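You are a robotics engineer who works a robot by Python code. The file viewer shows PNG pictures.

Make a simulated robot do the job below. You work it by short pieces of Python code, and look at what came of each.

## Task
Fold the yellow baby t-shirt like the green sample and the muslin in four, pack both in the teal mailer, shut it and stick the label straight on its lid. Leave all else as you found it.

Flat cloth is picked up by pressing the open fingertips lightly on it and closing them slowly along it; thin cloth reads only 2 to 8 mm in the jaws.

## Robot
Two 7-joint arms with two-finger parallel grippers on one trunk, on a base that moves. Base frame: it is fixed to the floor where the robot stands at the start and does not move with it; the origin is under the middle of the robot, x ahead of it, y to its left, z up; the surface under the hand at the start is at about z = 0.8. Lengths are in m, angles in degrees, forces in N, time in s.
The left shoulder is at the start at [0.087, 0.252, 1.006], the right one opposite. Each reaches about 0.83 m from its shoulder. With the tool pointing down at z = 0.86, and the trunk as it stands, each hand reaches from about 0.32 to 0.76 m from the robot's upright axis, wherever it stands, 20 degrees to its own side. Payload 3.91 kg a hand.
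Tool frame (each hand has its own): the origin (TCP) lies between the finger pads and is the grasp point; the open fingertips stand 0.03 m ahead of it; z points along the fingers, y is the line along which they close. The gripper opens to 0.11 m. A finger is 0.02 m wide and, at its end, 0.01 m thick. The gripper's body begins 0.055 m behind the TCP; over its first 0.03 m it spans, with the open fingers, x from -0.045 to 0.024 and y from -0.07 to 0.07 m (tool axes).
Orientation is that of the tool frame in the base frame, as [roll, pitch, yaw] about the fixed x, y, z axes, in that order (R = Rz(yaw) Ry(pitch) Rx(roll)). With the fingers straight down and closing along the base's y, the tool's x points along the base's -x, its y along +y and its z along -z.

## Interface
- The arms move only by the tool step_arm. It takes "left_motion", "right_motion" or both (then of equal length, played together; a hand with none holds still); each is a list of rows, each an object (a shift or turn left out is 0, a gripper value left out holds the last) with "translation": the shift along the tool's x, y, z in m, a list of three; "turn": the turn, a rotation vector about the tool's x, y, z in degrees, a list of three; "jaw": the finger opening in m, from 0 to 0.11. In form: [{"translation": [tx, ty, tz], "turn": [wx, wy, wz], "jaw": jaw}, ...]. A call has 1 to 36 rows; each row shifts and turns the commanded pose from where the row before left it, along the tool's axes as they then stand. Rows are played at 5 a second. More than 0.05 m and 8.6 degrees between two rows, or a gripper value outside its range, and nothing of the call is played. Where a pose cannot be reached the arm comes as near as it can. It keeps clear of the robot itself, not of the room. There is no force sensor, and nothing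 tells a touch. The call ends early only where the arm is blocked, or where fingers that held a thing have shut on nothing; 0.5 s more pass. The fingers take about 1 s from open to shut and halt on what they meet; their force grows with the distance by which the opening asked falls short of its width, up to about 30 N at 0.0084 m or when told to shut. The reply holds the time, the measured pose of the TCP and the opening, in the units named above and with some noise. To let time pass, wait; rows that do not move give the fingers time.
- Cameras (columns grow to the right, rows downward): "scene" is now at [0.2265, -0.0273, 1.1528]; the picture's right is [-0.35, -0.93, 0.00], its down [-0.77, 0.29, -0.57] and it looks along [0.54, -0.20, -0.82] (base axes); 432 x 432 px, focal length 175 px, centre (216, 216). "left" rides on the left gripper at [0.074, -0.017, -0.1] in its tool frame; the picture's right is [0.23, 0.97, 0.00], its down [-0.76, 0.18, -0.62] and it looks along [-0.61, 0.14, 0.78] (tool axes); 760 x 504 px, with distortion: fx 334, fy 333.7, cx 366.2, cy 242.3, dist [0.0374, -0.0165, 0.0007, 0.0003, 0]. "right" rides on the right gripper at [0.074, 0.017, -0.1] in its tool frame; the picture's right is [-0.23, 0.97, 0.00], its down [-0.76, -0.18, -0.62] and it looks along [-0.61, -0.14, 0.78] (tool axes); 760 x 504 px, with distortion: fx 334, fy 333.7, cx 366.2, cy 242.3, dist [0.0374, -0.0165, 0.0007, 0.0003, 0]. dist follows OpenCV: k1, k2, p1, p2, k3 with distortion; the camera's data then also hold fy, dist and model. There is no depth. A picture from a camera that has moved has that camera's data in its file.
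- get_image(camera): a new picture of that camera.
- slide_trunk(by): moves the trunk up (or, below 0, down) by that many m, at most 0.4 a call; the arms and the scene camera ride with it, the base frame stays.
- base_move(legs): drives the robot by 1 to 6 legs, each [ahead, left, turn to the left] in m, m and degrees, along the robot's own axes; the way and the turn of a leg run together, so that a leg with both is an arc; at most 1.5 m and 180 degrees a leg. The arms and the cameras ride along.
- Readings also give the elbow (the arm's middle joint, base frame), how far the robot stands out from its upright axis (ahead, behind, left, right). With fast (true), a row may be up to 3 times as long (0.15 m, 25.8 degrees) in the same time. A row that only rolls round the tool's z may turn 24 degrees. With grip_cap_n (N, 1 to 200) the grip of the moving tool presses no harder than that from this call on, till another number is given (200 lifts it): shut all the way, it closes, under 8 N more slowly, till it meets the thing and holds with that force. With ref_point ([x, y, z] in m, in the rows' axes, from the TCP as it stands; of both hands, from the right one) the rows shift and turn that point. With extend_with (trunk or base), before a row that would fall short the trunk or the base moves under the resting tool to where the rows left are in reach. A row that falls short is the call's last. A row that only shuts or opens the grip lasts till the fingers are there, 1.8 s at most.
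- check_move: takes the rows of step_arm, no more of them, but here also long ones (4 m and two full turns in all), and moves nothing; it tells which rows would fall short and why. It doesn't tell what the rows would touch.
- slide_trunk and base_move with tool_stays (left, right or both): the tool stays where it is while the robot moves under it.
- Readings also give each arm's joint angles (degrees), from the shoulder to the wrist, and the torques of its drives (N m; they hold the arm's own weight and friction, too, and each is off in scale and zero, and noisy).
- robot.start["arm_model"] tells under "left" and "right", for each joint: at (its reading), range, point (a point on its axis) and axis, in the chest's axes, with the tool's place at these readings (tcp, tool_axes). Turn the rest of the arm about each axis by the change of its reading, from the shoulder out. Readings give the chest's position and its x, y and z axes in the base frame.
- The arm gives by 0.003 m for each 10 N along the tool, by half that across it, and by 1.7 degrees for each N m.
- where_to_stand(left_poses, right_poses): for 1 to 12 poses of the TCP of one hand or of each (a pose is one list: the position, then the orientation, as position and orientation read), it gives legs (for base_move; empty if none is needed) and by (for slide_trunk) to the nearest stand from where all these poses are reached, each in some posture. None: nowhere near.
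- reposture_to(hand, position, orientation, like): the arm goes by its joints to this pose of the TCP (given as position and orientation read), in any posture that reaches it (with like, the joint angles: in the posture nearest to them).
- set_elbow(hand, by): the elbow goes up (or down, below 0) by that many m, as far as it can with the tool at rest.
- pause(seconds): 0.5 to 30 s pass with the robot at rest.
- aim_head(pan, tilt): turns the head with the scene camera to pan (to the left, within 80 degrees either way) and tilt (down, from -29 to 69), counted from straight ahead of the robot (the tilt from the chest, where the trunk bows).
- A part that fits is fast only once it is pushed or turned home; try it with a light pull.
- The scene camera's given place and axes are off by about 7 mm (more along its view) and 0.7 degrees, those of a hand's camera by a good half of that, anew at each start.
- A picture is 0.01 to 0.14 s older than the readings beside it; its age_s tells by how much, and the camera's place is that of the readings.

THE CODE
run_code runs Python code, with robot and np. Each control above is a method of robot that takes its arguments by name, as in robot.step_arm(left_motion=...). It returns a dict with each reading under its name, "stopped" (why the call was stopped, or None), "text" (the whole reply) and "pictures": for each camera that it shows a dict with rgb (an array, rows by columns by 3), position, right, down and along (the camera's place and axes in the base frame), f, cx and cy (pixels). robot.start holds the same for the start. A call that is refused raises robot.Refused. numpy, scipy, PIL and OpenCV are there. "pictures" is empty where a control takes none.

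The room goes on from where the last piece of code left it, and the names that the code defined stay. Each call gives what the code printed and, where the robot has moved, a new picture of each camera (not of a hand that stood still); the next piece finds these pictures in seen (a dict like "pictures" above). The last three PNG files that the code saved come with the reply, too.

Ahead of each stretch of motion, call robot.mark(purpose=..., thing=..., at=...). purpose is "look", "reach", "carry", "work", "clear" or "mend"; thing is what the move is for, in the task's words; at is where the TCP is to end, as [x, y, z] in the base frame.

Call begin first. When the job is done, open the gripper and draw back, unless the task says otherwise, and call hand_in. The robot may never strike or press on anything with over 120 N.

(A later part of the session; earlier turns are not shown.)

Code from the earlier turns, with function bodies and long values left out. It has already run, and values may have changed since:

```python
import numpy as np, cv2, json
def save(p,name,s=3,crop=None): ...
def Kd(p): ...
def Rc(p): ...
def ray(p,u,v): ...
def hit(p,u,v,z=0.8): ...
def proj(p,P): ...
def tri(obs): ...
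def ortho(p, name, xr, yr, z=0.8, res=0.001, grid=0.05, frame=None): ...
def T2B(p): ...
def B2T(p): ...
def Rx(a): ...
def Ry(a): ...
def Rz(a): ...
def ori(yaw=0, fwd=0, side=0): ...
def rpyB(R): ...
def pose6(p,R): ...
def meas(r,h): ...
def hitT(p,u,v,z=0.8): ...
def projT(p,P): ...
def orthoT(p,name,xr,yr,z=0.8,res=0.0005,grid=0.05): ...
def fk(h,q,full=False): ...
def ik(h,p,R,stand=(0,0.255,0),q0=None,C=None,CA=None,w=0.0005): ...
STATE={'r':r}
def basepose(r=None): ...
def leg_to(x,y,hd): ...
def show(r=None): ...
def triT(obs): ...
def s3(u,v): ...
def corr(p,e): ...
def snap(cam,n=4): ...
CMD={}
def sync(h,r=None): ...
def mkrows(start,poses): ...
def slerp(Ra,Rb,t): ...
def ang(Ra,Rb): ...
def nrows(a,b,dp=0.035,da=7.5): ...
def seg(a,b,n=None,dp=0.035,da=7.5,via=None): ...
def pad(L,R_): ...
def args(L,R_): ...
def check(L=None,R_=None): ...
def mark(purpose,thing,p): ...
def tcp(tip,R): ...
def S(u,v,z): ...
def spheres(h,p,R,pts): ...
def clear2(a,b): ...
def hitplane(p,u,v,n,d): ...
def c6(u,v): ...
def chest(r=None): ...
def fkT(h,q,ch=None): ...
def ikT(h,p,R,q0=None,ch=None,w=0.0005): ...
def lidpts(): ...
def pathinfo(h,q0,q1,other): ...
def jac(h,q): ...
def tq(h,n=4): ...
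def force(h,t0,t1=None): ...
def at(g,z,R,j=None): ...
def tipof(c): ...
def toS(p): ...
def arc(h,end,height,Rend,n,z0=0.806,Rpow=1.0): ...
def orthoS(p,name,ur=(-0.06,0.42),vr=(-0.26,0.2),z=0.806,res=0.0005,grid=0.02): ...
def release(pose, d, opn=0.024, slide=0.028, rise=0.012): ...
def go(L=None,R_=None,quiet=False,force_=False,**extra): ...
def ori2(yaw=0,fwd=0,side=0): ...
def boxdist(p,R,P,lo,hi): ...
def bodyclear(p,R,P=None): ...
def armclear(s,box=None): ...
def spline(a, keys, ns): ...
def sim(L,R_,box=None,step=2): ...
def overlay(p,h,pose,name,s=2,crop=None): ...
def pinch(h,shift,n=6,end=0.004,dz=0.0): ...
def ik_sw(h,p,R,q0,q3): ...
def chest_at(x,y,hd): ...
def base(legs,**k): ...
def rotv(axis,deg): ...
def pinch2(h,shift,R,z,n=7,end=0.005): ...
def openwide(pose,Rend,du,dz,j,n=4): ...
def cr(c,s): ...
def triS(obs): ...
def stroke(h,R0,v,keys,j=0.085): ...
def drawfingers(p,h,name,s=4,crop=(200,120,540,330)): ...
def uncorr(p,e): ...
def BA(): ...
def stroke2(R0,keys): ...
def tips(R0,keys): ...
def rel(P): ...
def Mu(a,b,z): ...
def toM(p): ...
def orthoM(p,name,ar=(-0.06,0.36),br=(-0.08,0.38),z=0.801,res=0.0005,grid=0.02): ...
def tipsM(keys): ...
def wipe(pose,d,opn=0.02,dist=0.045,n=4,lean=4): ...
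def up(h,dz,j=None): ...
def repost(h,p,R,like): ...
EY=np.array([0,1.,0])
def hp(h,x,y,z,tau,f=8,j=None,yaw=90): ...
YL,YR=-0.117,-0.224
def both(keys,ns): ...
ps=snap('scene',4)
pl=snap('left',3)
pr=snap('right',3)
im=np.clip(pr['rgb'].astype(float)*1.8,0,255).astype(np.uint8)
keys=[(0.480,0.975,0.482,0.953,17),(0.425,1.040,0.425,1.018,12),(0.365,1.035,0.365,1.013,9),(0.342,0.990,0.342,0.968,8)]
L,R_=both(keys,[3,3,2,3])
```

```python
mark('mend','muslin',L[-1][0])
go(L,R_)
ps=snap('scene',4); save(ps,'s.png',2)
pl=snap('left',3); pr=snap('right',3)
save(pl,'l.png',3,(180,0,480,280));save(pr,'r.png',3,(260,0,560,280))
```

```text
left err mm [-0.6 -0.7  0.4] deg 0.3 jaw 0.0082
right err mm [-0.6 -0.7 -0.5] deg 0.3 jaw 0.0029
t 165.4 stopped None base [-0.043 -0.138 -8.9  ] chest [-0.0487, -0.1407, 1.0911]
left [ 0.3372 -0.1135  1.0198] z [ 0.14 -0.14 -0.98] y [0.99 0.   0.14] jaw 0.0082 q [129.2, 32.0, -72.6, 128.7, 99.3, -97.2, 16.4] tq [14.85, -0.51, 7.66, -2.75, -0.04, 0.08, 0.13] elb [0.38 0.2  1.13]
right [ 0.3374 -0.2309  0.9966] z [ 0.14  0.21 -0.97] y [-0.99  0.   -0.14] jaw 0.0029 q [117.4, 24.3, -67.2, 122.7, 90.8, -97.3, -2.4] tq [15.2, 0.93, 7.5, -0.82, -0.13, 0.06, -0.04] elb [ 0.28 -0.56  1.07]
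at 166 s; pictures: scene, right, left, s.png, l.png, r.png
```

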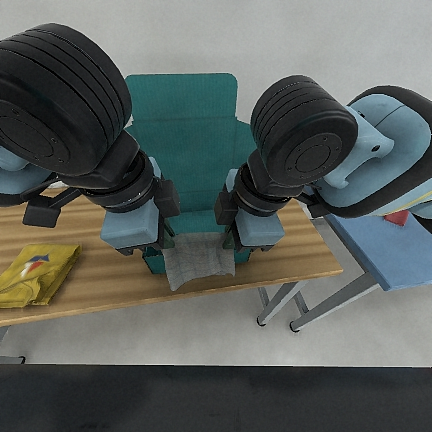

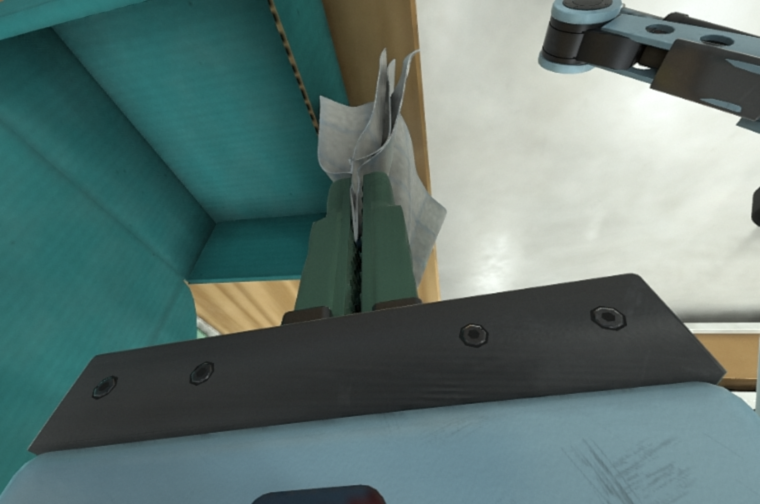

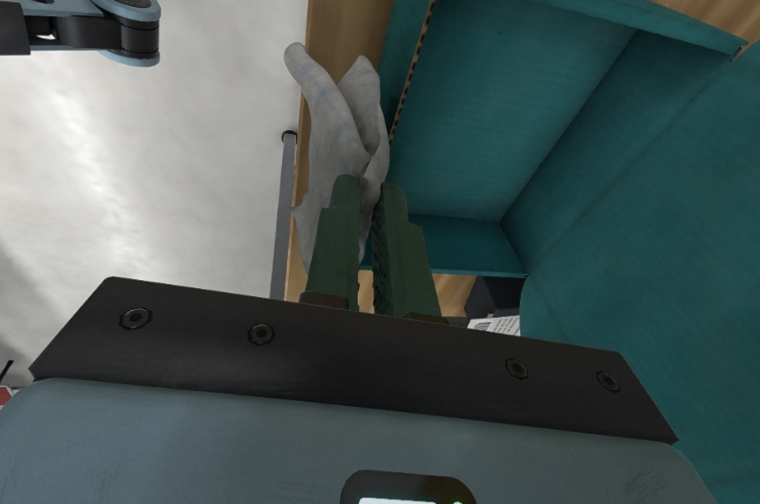

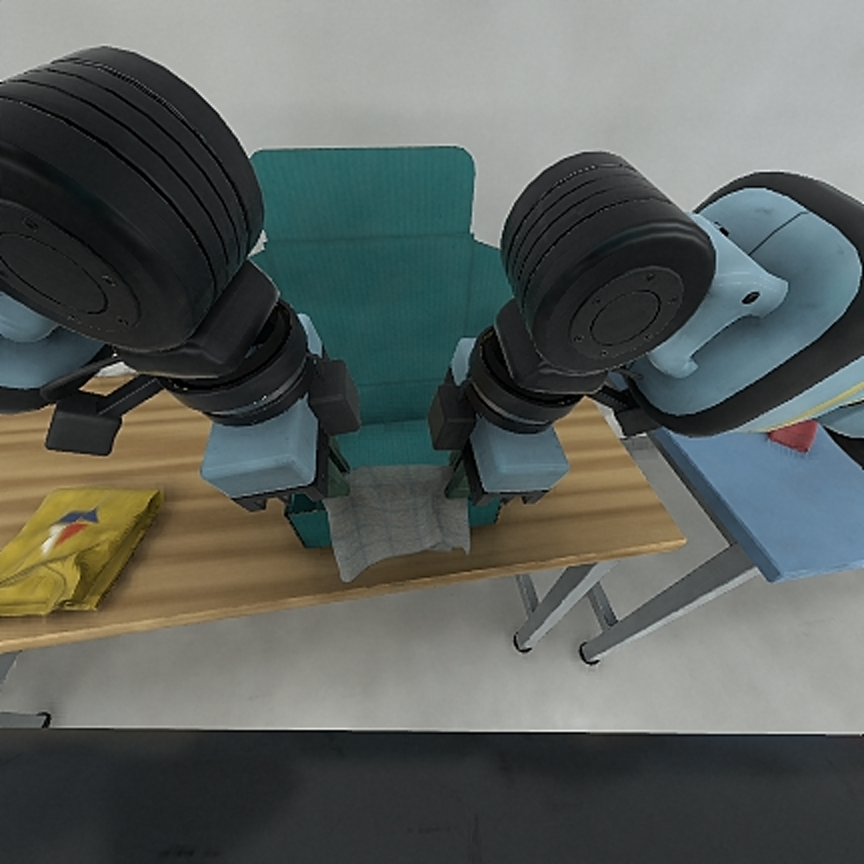

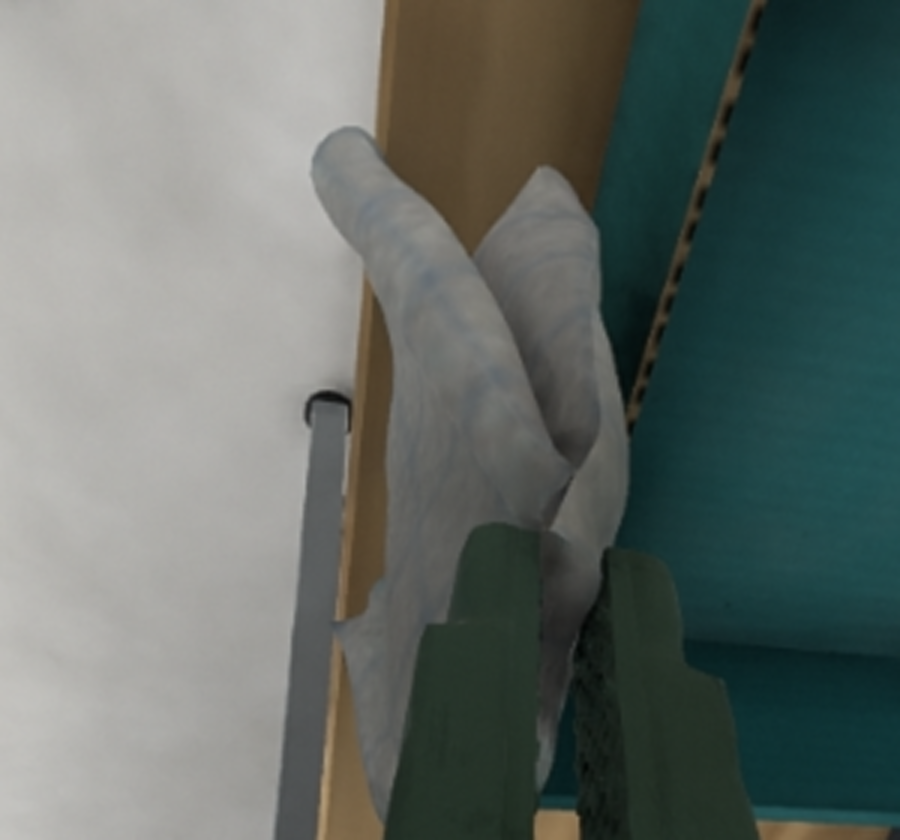

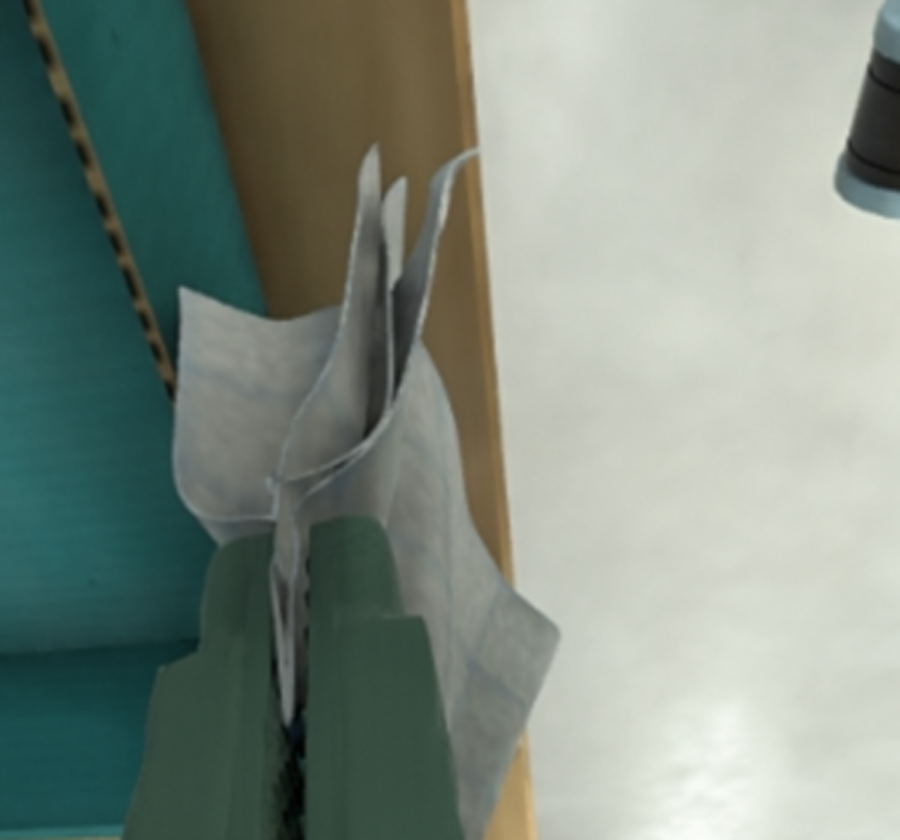

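```python
print([hitT(pr,320,96,z).round(3) for z in (0.86,0.87,0.88)])
keys=[(0.368,0.962,0.366,0.941,7),(0.420,0.935,0.409,0.921,5),(0.468,0.893,0.450,0.887,5),(0.502,0.855,0.482,0.853,6),(0.516,0.836,0.495,0.834,7)]
L,R_=both(keys,[2,3,4,4,3]);sim(L,R_,step=2);check(L,R_)
```

```text
[array([ 0.385, -0.218,  0.86 ]), array([ 0.381, -0.223,  0.87 ]), array([ 0.377, -0.228,  0.88 ])]
0  | l [127  33 -74 128  97 -96  14] e0.000 body 0.171 arm 0.187(17) | r [116  24 -69 121  89 -97  -5] e0.000 body 0.147 arm 0.167(13) | LR 0.066 (10, 4)
2  | l [124  34 -76 123  93 -94   8] e0.000 body 0.144 arm 0.164(13) | r [114  24 -71 115  87 -95 -10] e0.000 body 0.123 arm 0.140(13) | LR 0.065 (10, 4)
4  | l [122  34 -78 117  91 -93   1] e0.000 body 0.111 arm 0.136(17) | r [113  22 -72 108  86 -94 -15] e0.000 body 0.109 arm 0.127(13) | LR 0.065 (10, 4)
6  | l [120  34 -79 112  88 -91  -4] e0.000 body 0.084 arm 0.114(17) | r [112  21 -73 103  84 -92 -19] e0.000 body 0.091 arm 0.112(13) | LR 0.065 (8, 4)
8  | l [118  34 -81 108  86 -89  -8] e0.000 body 0.063 arm 0.095(15) | r [111  20 -74  99  82 -91 -23] e0.000 body 0.071 arm 0.094(13) | LR 0.064 (8, 4)
10  | l [116  33 -82 105  83 -87 -11] e0.000 body 0.045 arm 0.078(15) | r [110  19 -75  95  80 -89 -26] e0.000 body 0.053 arm 0.077(13) | LR 0.064 (8, 4)
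12  | l [115  33 -83 102  81 -85 -13] e0.000 body 0.031 arm 0.065(15) | r [109  18 -76  92  79 -87 -28] e0.000 body 0.043 arm 0.062(13) | LR 0.064 (8, 4)
14  | l [114  32 -84 100  80 -83 -15] e0.000 body 0.022 arm 0.055(13) | r [108  18 -77  90  77 -85 -30] e0.000 body 0.039 arm 0.050(13) | LR 0.064 (8, 4)
15  | l [113  32 -85  99  79 -83 -15] e0.000 body 0.019 arm 0.049(13) | r [108  18 -77  89  77 -84 -30] e0.000 body 0.037 arm 0.044(13) | LR 0.064 (8, 4)
CHECK: every row is in reach
at 166 s; pictures: scene
```

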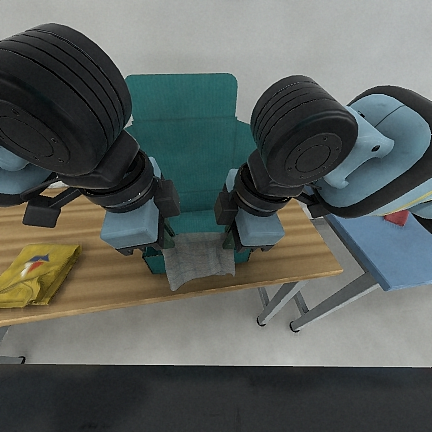

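```python
keys=[(0.376,0.976,0.372,0.953,7),(0.424,0.944,0.412,0.928,5),(0.468,0.895,0.450,0.888,5),(0.502,0.855,0.482,0.853,6),(0.516,0.836,0.495,0.834,7)]
L,R_=both(keys,[2,3,4,4,3])
mark('carry','muslin',L[-1][0])
go(L,R_)
ps=snap('scene',4); save(ps,'s.png',6,(130,160,270,290))
pl=snap('left',3); pr=snap('right',3)
```

```text
left err mm [-0.1 -1.6  0.3] deg 0.4 jaw 0.0055
right err mm [-0.1  1.  -0.3] deg 0.4 jaw 0.0029
t 169.8 stopped None base [-0.043 -0.138 -8.9  ] chest [-0.0487, -0.1405, 1.0911]
left [ 0.5123 -0.1144  0.8658] z [ 0.12 -0.15 -0.98] y [ 0.99 -0.    0.12] jaw 0.0055 q [112.3, 32.0, -83.2, 98.8, 78.5, -83.3, -15.5] tq [18.44, 2.42, 8.37, -0.64, -0.55, -0.52, 0.21] elb [0.38 0.2  1.04]
right [ 0.4913 -0.2292  0.8628] z [ 0.12  0.21 -0.97] y [-0.99 -0.01 -0.12] jaw 0.0029 q [107.5, 17.4, -77.3, 89.0, 76.8, -84.5, -30.6] tq [18.08, 2.41, 7.82, 1.24, -0.29, -0.46, -0.08] elb [ 0.29 -0.52  1.01]
at 170 s; pictures: scene, right, left, s.png
```

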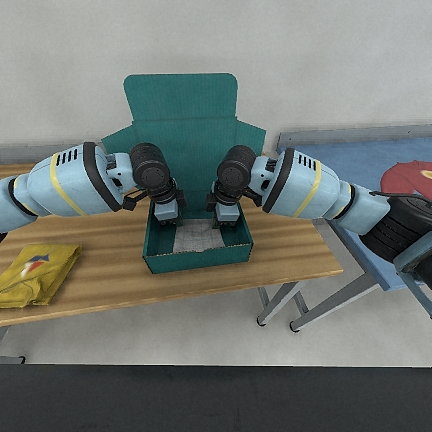

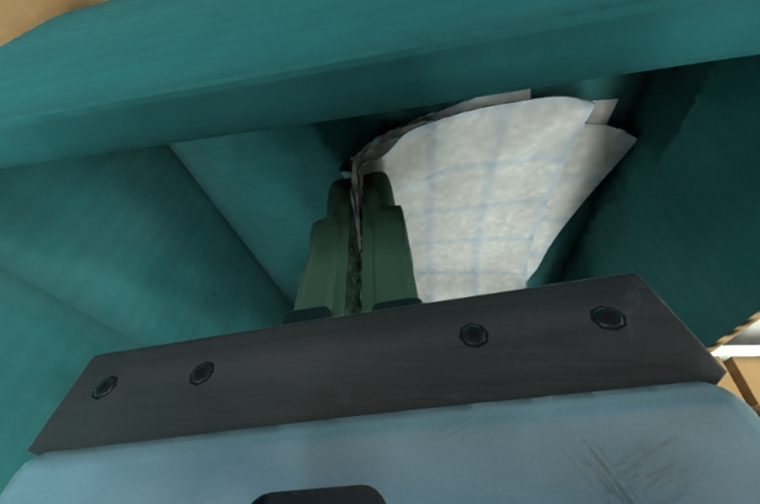

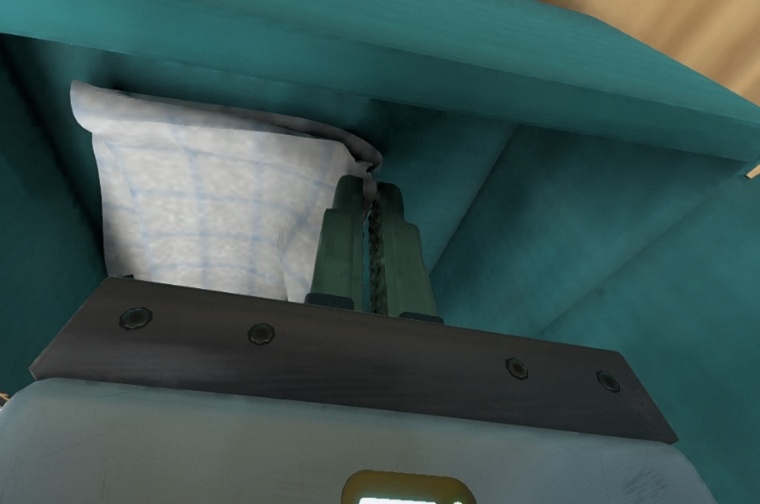

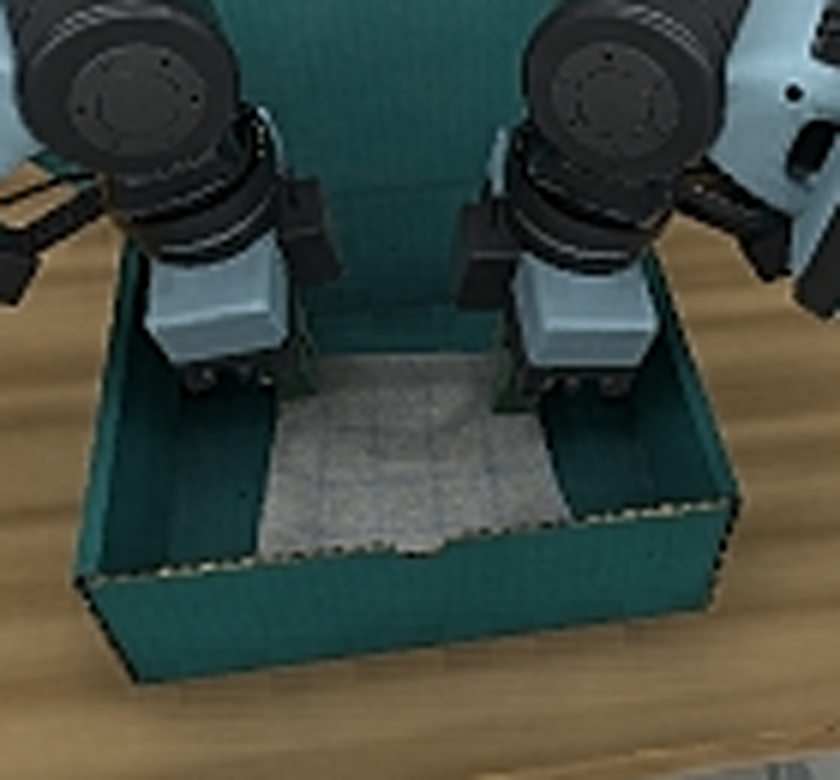

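```python
print(hitT(pl,72,82,0.808),[hitT(pr,*uv,0.806).round(3) for uv in ((530,92),(617,100),(636,139),(594,104))])
L=spline(CMD['left'],[hp('left',0.523,YL,0.824,10)],[2])+[hp('left',0.528,YL,0.825,12,j=0.014),hp('left',0.533,YL,0.826,14,j=0.022),hp('left',0.539,YL,0.828,17),hp('left',0.544,YL,0.832,20),hp('left',0.546,YL,0.842,21),hp('left',0.545,YL,0.865,21)]
R_=spline(CMD['right'],[hp('right',0.503,YR,0.823,10,12)],[2])+[hp('right',0.508,YR,0.824,11,12,j=0.013),hp('right',0.514,YR,0.825,12,12,j=0.022),hp('right',0.528,YR,0.826,16,12),hp('right',0.542,YR,0.830,20,12),hp('right',0.548,YR,0.842,22,12),hp('right',0.546,YR,0.865,22,12)]
sim(L,R_,step=1);check(L,R_)
```

```text
[ 0.39987599 -0.10212801  0.808     ] [array([ 0.426, -0.243,  0.806]), array([ 0.394, -0.233,  0.806]), array([ 0.381, -0.213,  0.806]), array([ 0.402, -0.233,  0.806])]
0  | l [112  32 -84  99  76 -83 -15] e0.000 body 0.017 arm 0.043(13) | r [107  18 -78  90  75 -83 -30] e0.000 body 0.035 arm 0.039(13) | LR 0.064 (8, 4)
1  | l [111  32 -85 100  74 -81 -15] e0.000 body 0.017 arm 0.036(13) | r [106  18 -78  90  73 -82 -30] e0.000 body 0.033 arm 0.034(13) | LR 0.064 (8, 4)
2  | l [112  32 -85 100  72 -81 -14] e0.000 body 0.015 arm 0.036(13) | r [107  18 -78  90  73 -81 -30] e0.000 body 0.033 arm 0.034(13) | LR 0.064 (8, 4)
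3  | l [112  33 -85 101  70 -80 -14] e0.000 body 0.013 arm 0.035(13) | r [107  18 -78  89  72 -80 -31] e0.000 body 0.028 arm 0.034(13) | LR 0.065 (8, 4)
4  | l [112  33 -86 102  67 -79 -12] e0.000 body 0.012 arm 0.035(13) | r [107  18 -79  89  68 -78 -31] e0.000 body 0.020 arm 0.032(13) | LR 0.064 (10, 4)
5  | l [112  33 -86 103  64 -79 -11] e0.000 body 0.012 arm 0.036(13) | r [107  18 -79  89  65 -76 -31] e0.000 body 0.014 arm 0.032(13) | LR 0.064 (10, 4)
6  | l [113  33 -86 104  64 -79 -11] e0.000 body 0.012 arm 0.044(13) | r [108  18 -79  90  64 -75 -31] e0.000 body 0.011 arm 0.041(13) | LR 0.064 (10, 4)
7  | l [115  33 -84 104  67 -82 -11] e0.000 body 0.013 arm 0.065(13) | r [110  18 -78  91  66 -78 -30] e0.000 body 0.013 arm 0.061(13) | LR 0.064 (10, 4)
CHECK: every row is in reach
at 170 s; pictures: scene
```

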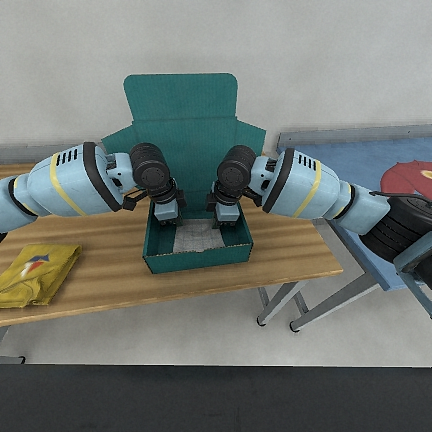

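```python
mark('clear','muslin',L[-1][0])
go(L,R_)
ps=snap('scene',4); save(ps,'s.png',6,(130,160,270,290))
pl=snap('left',3); pr=snap('right',3)
```

```text
left err mm [-0.  -0.3 -0. ] deg 0.3 jaw 0.0216
right err mm [-0.2 -1.  -0. ] deg 0.1 jaw 0.0216
t 172.0 stopped None base [-0.043 -0.138 -8.9  ] chest [-0.0489, -0.1403, 1.0919]
left [ 0.5343 -0.1131  0.8927] z [ 0.35 -0.14 -0.93] y [ 0.93 -0.    0.36] jaw 0.0216 q [115.2, 33.2, -84.8, 104.0, 66.8, -81.4, -11.4] tq [19.35, -0.79, 9.46, -0.35, -0.15, 0.25, 0.11] elb [0.38 0.21 1.05]
right [ 0.5349 -0.2312  0.8922] z [ 0.37  0.21 -0.91] y [-0.93 -0.   -0.37] jaw 0.0216 q [109.1, 18.0, -76.9, 90.4, 65.5, -78.1, -30.7] tq [18.32, -0.61, 8.28, 1.51, -0.38, 0.29, 0.02] elb [ 0.29 -0.52  1.02]
at 172 s; pictures: scene, right, left, s.png
```

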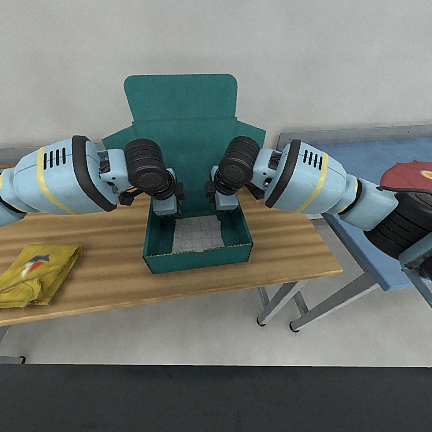

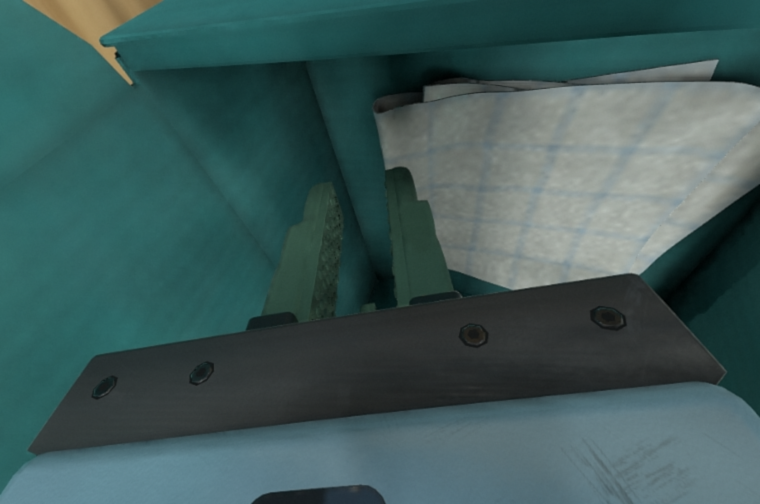

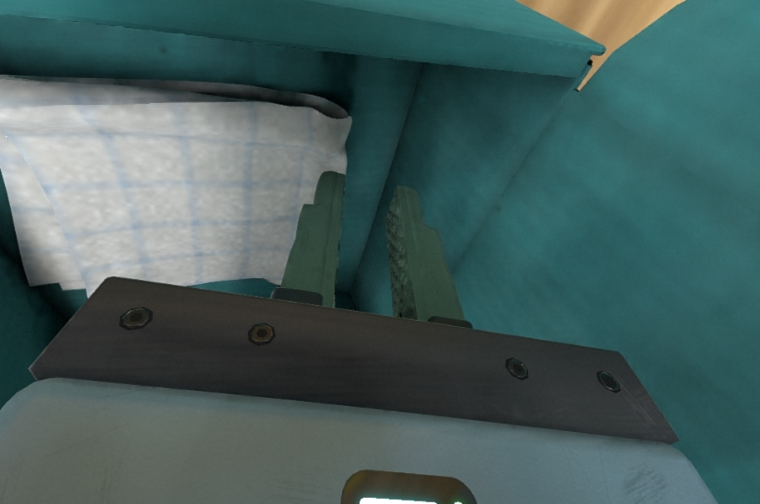

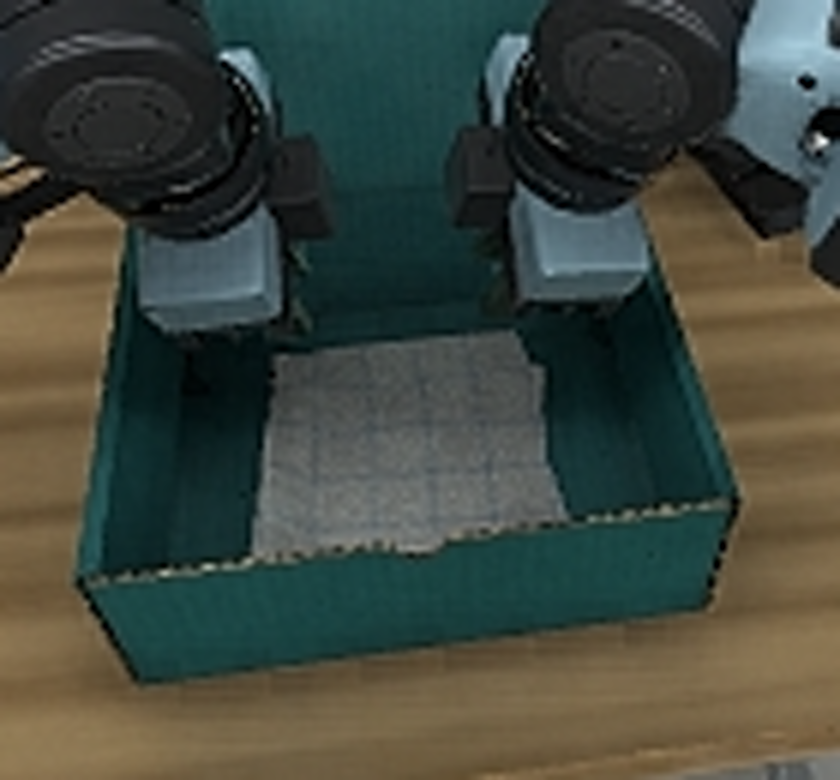

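```python
orthoT(pl,'l.png',(0.36,0.62),(-0.31,-0.03),z=0.81,res=0.0004,grid=0.02)
orthoT(pr,'r.png',(0.36,0.62),(-0.31,-0.03),z=0.808,res=0.0004,grid=0.02)
orthoT(ps,'s.png',(0.28,0.62),(0.05,0.40),z=0.812,res=0.0004,grid=0.02)
```

```text
at 172 s; pictures: l.png, r.png, s.png
```

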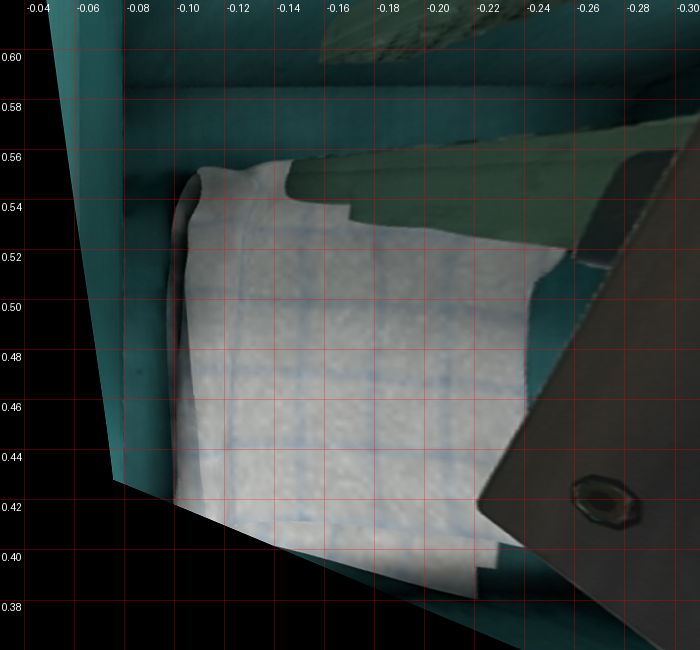

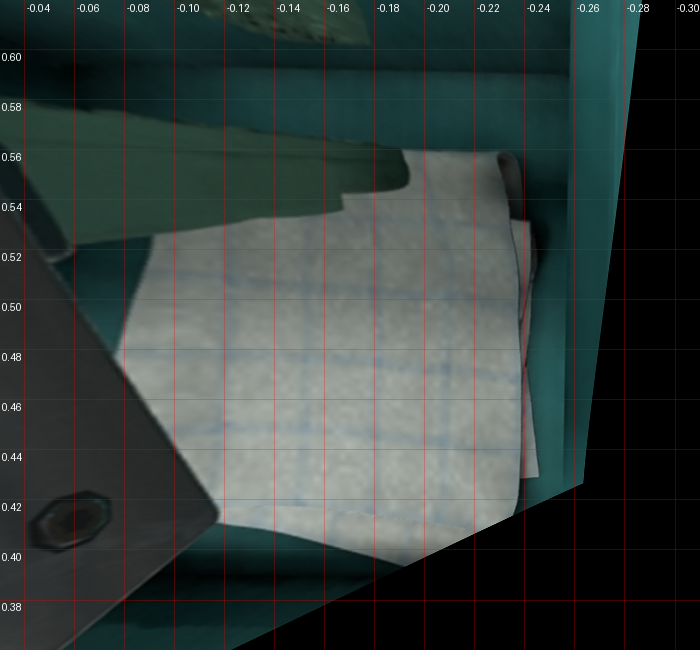

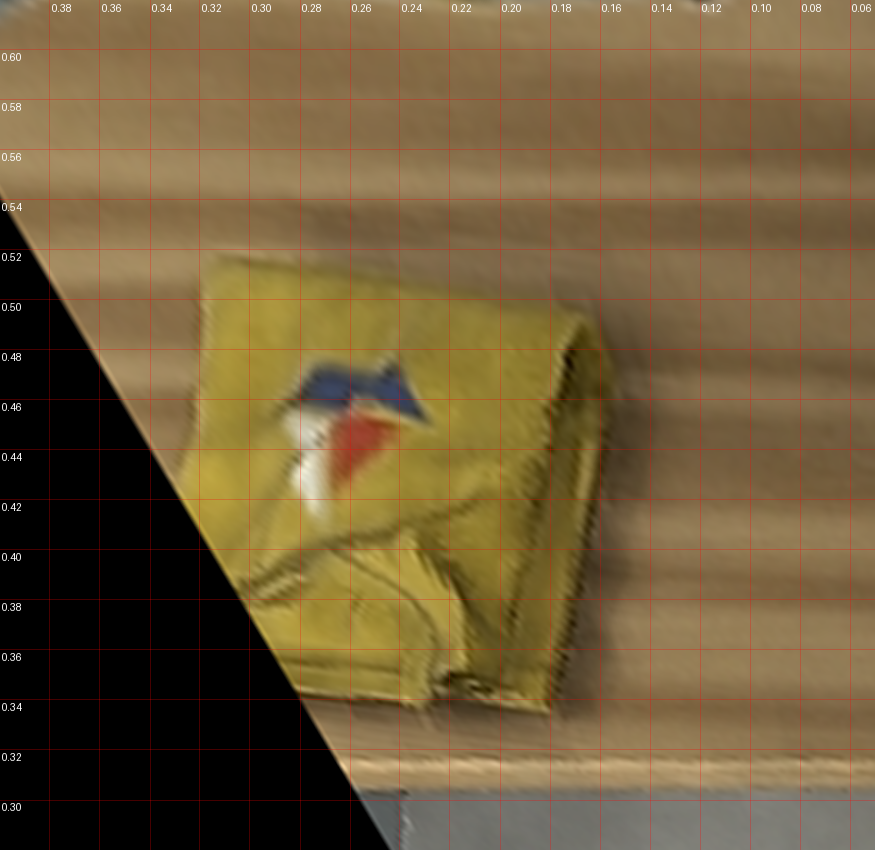

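```python
def hq(h,x,y,z,tau,rot=0,f=8,j=None):
    R=Rz(rot)@rotv(EY,-tau)@ori2(-90 if h=='left' else 90,f);return (tcp([x,y,z],R),R,j)
DY=0.39
gl=hq('left',0.492,0.290-DY,0.935,0,-8.5,8,0.04);gr=hq('right',0.477,0.191-DY,0.935,0,-8.5,8,0.04)
L=seg(CMD['left'],gl,4,via=CMD['left'][0]+[-0.005,0,0.045]);R_=seg(CMD['right'],gr,4,via=CMD['right'][0]+[-0.005,0,0.045])
sim(L,R_,step=1);check(L,R_)
print(leg_to(-0.043,-0.138+DY,-8.9))
```

```text
0  | l [117  33 -82 101  75 -84 -16] e0.000 body 0.010 arm 0.058(12) | r [112  16 -75  87  71 -84 -30] e0.000 body 0.013 arm 0.062(12) | LR 0.062 (10, 4)
1  | l [118  33 -80  99  82 -88 -20] e0.000 body 0.011 arm 0.055(15) | r [114  14 -74  85  76 -89 -27] e0.000 body 0.017 arm 0.062(12) | LR 0.058 (10, 4)
2  | l [120  33 -78  98  88 -92 -23] e0.000 body 0.017 arm 0.049(15) | r [116  12 -73  84  81 -95 -23] e0.000 body 0.027 arm 0.065(15) | LR 0.054 (10, 4)
3  | l [120  33 -77  98  95 -95 -25] e0.000 body 0.027 arm 0.047(15) | r [117  10 -72  84  86 -99 -18] e0.000 body 0.043 arm 0.072(15) | LR 0.05 (10, 4)
CHECK: every row is in reach
[-0.06024617130681358, 0.38523401394589435, -1.7763568394002505e-15]
at 172 s; pictures: scene
```

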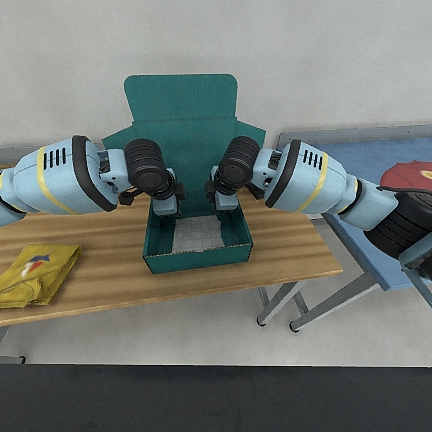

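```python
gl=hq('left',0.488,0.290-DY,0.935,0,-8.5,8,0.04);gr=hq('right',0.473,0.191-DY,0.935,0,-8.5,8,0.04)
L=seg(CMD['left'],gl,4,via=CMD['left'][0]+[-0.025,0,0.04]);R_=seg(CMD['right'],gr,4,via=CMD['right'][0]+[-0.025,0,0.04])
sim(L,R_,step=1)
mark('reach','yellow baby t-shirt',gl[0]+[0,DY,0])
go(L,R_,quiet=True)
base([leg_to(-0.043,-0.138+DY,-8.9)])
ps=snap('scene',4); save(ps,'s.png',2)
pl=snap('left',3); pr=snap('right',3)
```

```text
0  | l [117  33 -83 103  74 -84 -15] e0.000 body 0.017 arm 0.066(12) | r [111  17 -75  89  71 -84 -28] e0.000 body 0.020 arm 0.069(12) | LR 0.062 (10, 4)
1  | l [118  33 -80 102  82 -88 -18] e0.000 body 0.022 arm 0.066(12) | r [113  15 -74  88  76 -90 -25] e0.000 body 0.028 arm 0.073(12) | LR 0.058 (10, 4)
2  | l [119  33 -79 100  88 -92 -21] e0.000 body 0.027 arm 0.059(15) | r [115  13 -73  87  81 -95 -21] e0.000 body 0.037 arm 0.075(15) | LR 0.054 (10, 4)
3  | l [120  33 -77  99  95 -95 -24] e0.000 body 0.031 arm 0.051(15) | r [117  10 -72  85  86 -99 -17] e0.000 body 0.047 arm 0.076(15) | LR 0.05 (10, 4)
left err mm [ 0.1 -0.6  0.5] deg 0.3 jaw 0.0396
right err mm [-0.8 -0.9 -0.1] deg 0.2 jaw 0.0396
t 177.2 stopped None base [-0.045  0.256 -9.3  ] chest [0.1099, 0.2204, 1.0911]
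left [0.4906 0.2948 0.9646] z [-0.02 -0.14 -0.99] y [ 0.99 -0.16 -0.  ] jaw 0.0396 q [121.2, 33.5, -77.8, 98.4, 95.4, -94.7, -24.1] tq [19.2, -0.76, 9.1, -0.79, 0.14, 0.16, 0.16] elb [0.38 0.6  1.09]
right [0.4728 0.1871 0.9645] z [ 0.02  0.14 -0.99] y [-0.99  0.15 -0.  ] jaw 0.0396 q [116.9, 10.6, -71.7, 85.2, 86.5, -99.2, -16.8] tq [18.43, 0.37, 8.09, 0.79, -0.01, 0.13, -0.01] elb [ 0.31 -0.09  1.07]
at 177 s; pictures: scene, right, left, s.png
```

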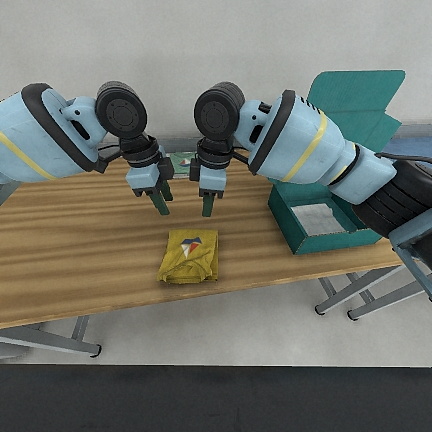

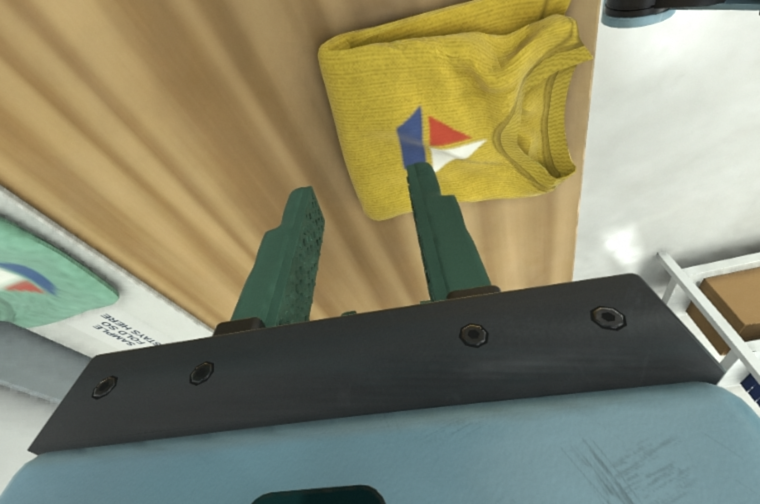

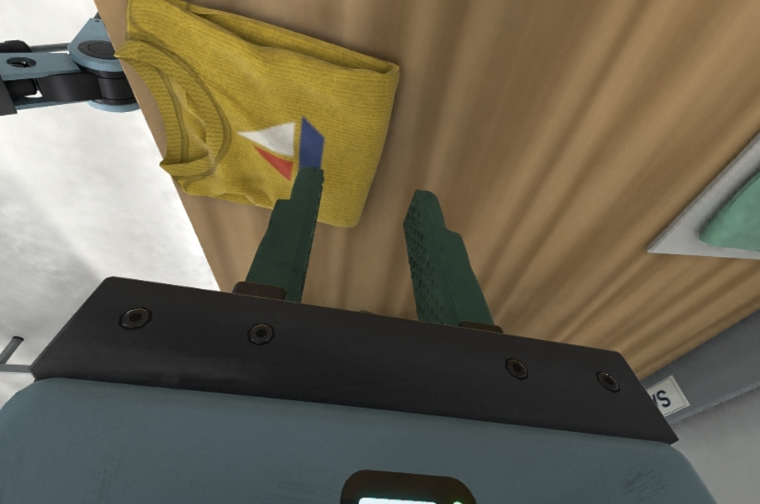

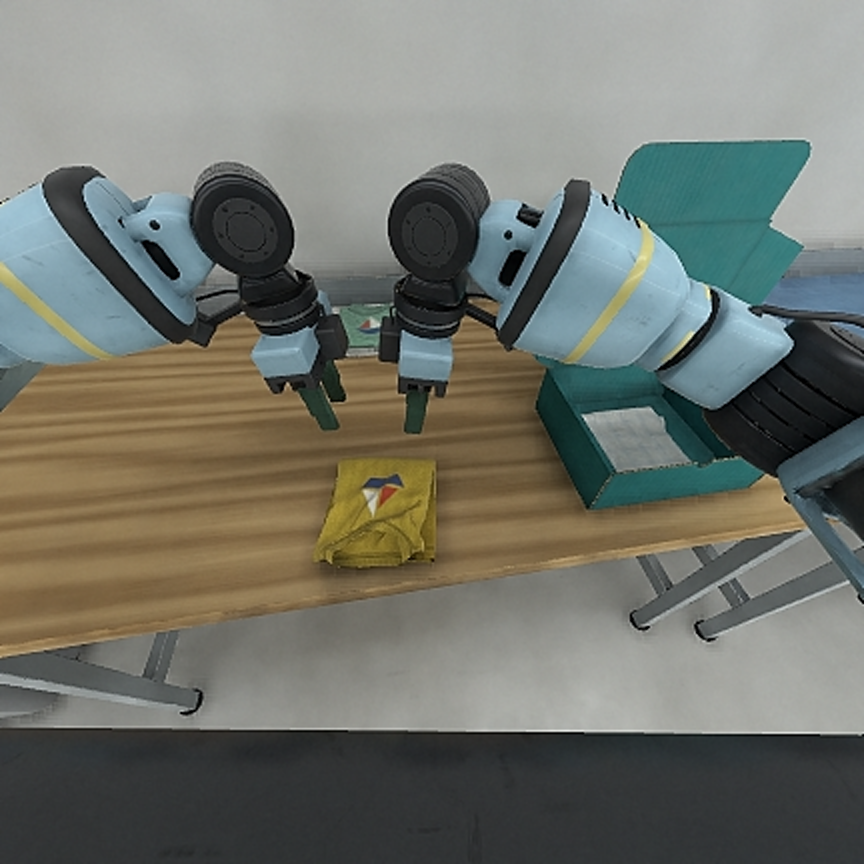

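```python
orthoT(pl,'l.png',(0.30,0.56),(0.12,0.36),z=0.812,res=0.0003,grid=0.02)
orthoT(pr,'r.png',(0.30,0.56),(0.12,0.36),z=0.812,res=0.0003,grid=0.02)
save(ps,'s.png',10,(150,220,230,295))
print('hull tip L',triT([(pl,304,117),(pr,400,168)]))
print('hull tip R',triT([(pl,320,168),(pr,421,107)]))
print('sail top',triT([(pl,238,132),(pr,486,140)]))
print('red tip',triT([(pl,253,146),(pr,471,137)]))
print('crease L',triT([(pl,398,67),(pr,376,220)]),triT([(pl,398,67),(ps,168.5,230.5)]))
print('crease R',triT([(pl,356,227),(pr,320,46)]),triT([(pr,320,46),(ps,217.5,230)]))
```

```text
hull tip L (array([0.4555, 0.2646, 0.8221]), array([0.0131, 0.0131]))
hull tip R (array([0.4456, 0.2212, 0.8161]), array([0.006, 0.006]))
sail top (array([0.3999, 0.2571, 0.8317]), array([0.0031, 0.0031]))
red tip (array([0.4097, 0.2485, 0.8346]), array([0.0033, 0.0033]))
crease L (array([0.5053, 0.3057, 0.8224]), array([0.0002, 0.0002])) (array([0.5048, 0.3058, 0.821 ]), array([0.0007, 0.0007]))
crease R (array([0.4856, 0.1598, 0.8215]), array([0.0012, 0.0012])) (array([0.4872, 0.1599, 0.8179]), array([0.0006, 0.0006]))
at 177 s; pictures: l.png, r.png, s.png
```

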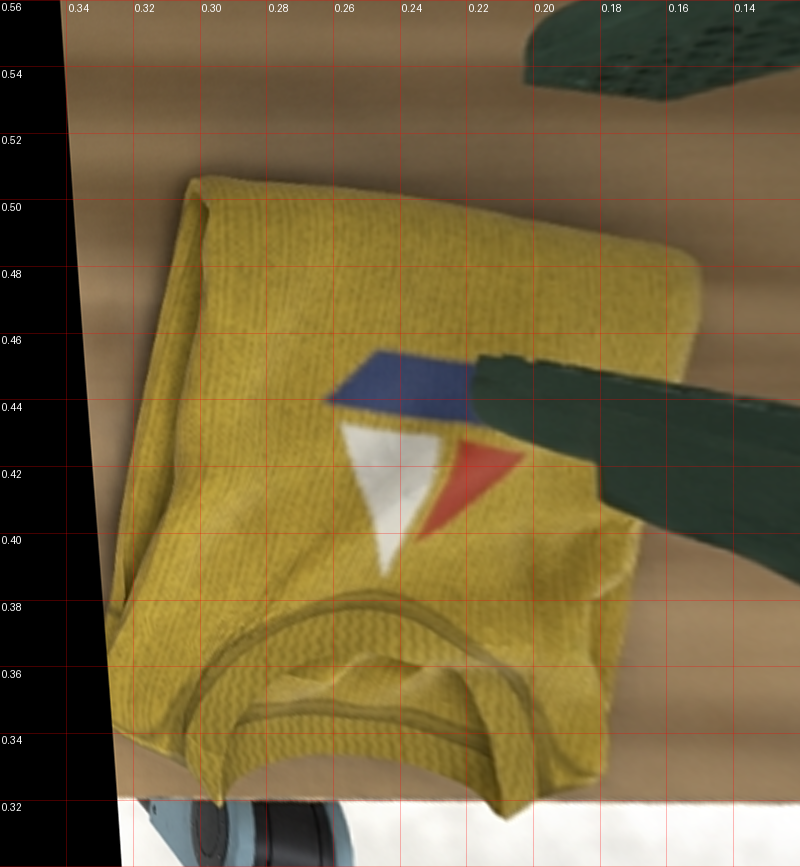

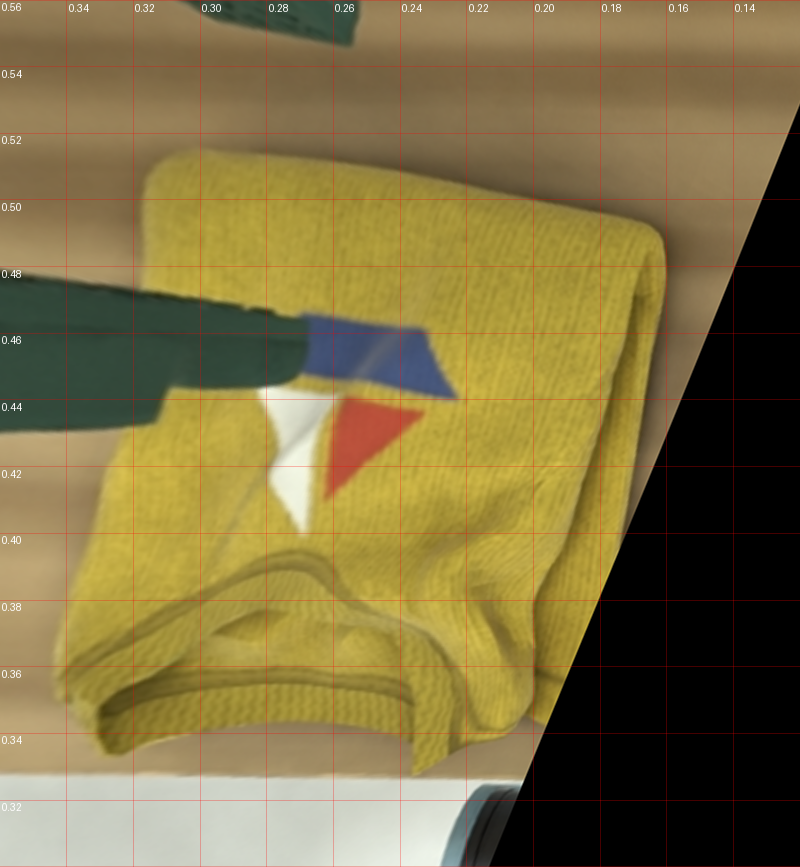

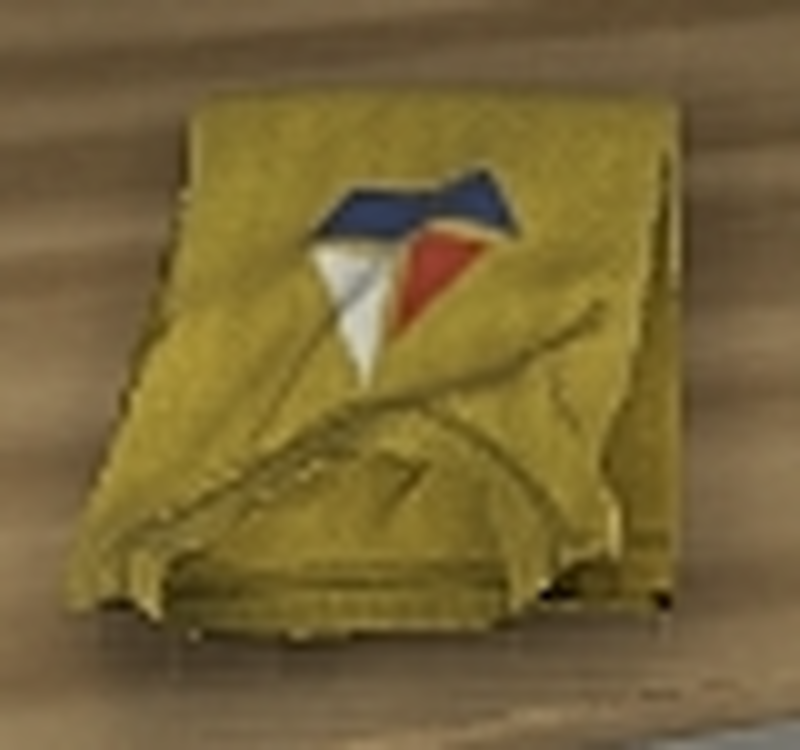

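```python
T0={h:np.array(STATE['r'][h+'_joint torques']) for h in ('left','right')}
gl=hq('left',0.4865,0.283,0.812,-8,-6.5,8,0.044);gr=hq('right',0.4775,0.188,0.812,-8,-9,8,0.044)
al=(gl[0]+[0.003,0,0.03],gl[1],0.044);ar=(gr[0]+[0.003,0,0.03],gr[1],0.044)
L=seg(CMD['left'],al,3)+seg(al,gl,3);R_=seg(CMD['right'],ar,3)+seg(ar,gr,3)
sim(L,R_,step=2)
overlay(pl,'left',gl,'l.png',2,(200,0,560,260));overlay(pr,'right',gr,'r.png',2,(240,0,600,260))
mark('reach','yellow baby t-shirt',gl[0])
go(L,R_)
print(force('left',T0['left']),force('right',T0['right']))
```

```text
0  | l [118  33 -79  97  95 -93 -24] e0.000 body 0.223 arm 0.259(12) | r [114  10 -73  83  86 -98 -19] e0.000 body 0.125 arm 0.108(17) | LR 0.048 (4, 10)
2  | l [113  31 -82  92  94 -90 -26] e0.000 body 0.223 arm 0.244(15) | r [109   9 -75  76  86 -95 -24] e0.000 body 0.117 arm 0.076(20) | LR 0.043 (4, 10)
4  | l [111  31 -83  92  92 -88 -26] e0.000 body 0.227 arm 0.244(15) | r [107   9 -76  77  84 -93 -24] e0.000 body 0.122 arm 0.064(20) | LR 0.043 (4, 10)
5  | l [110  31 -84  92  91 -88 -26] e0.000 body 0.229 arm 0.244(15) | r [106   9 -77  77  84 -93 -24] e0.000 body 0.125 arm 0.058(20) | LR 0.043 (4, 10)
left err mm [-0.5  0.2  0.4] deg 0.2 jaw 0.0437
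right err mm [0.1 0.4 0.5] deg 0.2 jaw 0.0437
t 178.8 stopped None base [-0.045  0.257 -9.3  ] chest [0.1095, 0.2213, 1.0916]
left [0.4906 0.2869 0.8418] z [-0.15 -0.12 -0.98] y [ 0.98 -0.11 -0.14] jaw 0.0437 q [109.7, 30.6, -83.1, 91.7, 91.0, -88.0, -26.5] tq [18.83, 0.19, 8.61, 0.68, 0.32, 0.09, 0.19] elb [0.38 0.59 1.03]
right [0.4811 0.1837 0.8419] z [-0.11  0.16 -0.98] y [-0.98  0.15  0.14] jaw 0.0437 q [105.4, 9.3, -75.8, 76.5, 82.9, -93.3, -24.6] tq [19.18, -0.83, 7.63, 1.69, 0.11, -0.01, -0.05] elb [ 0.3  -0.08  1.  ]
0.8 -1.1
at 179 s; pictures: scene, right, left, l.png, r.png
```

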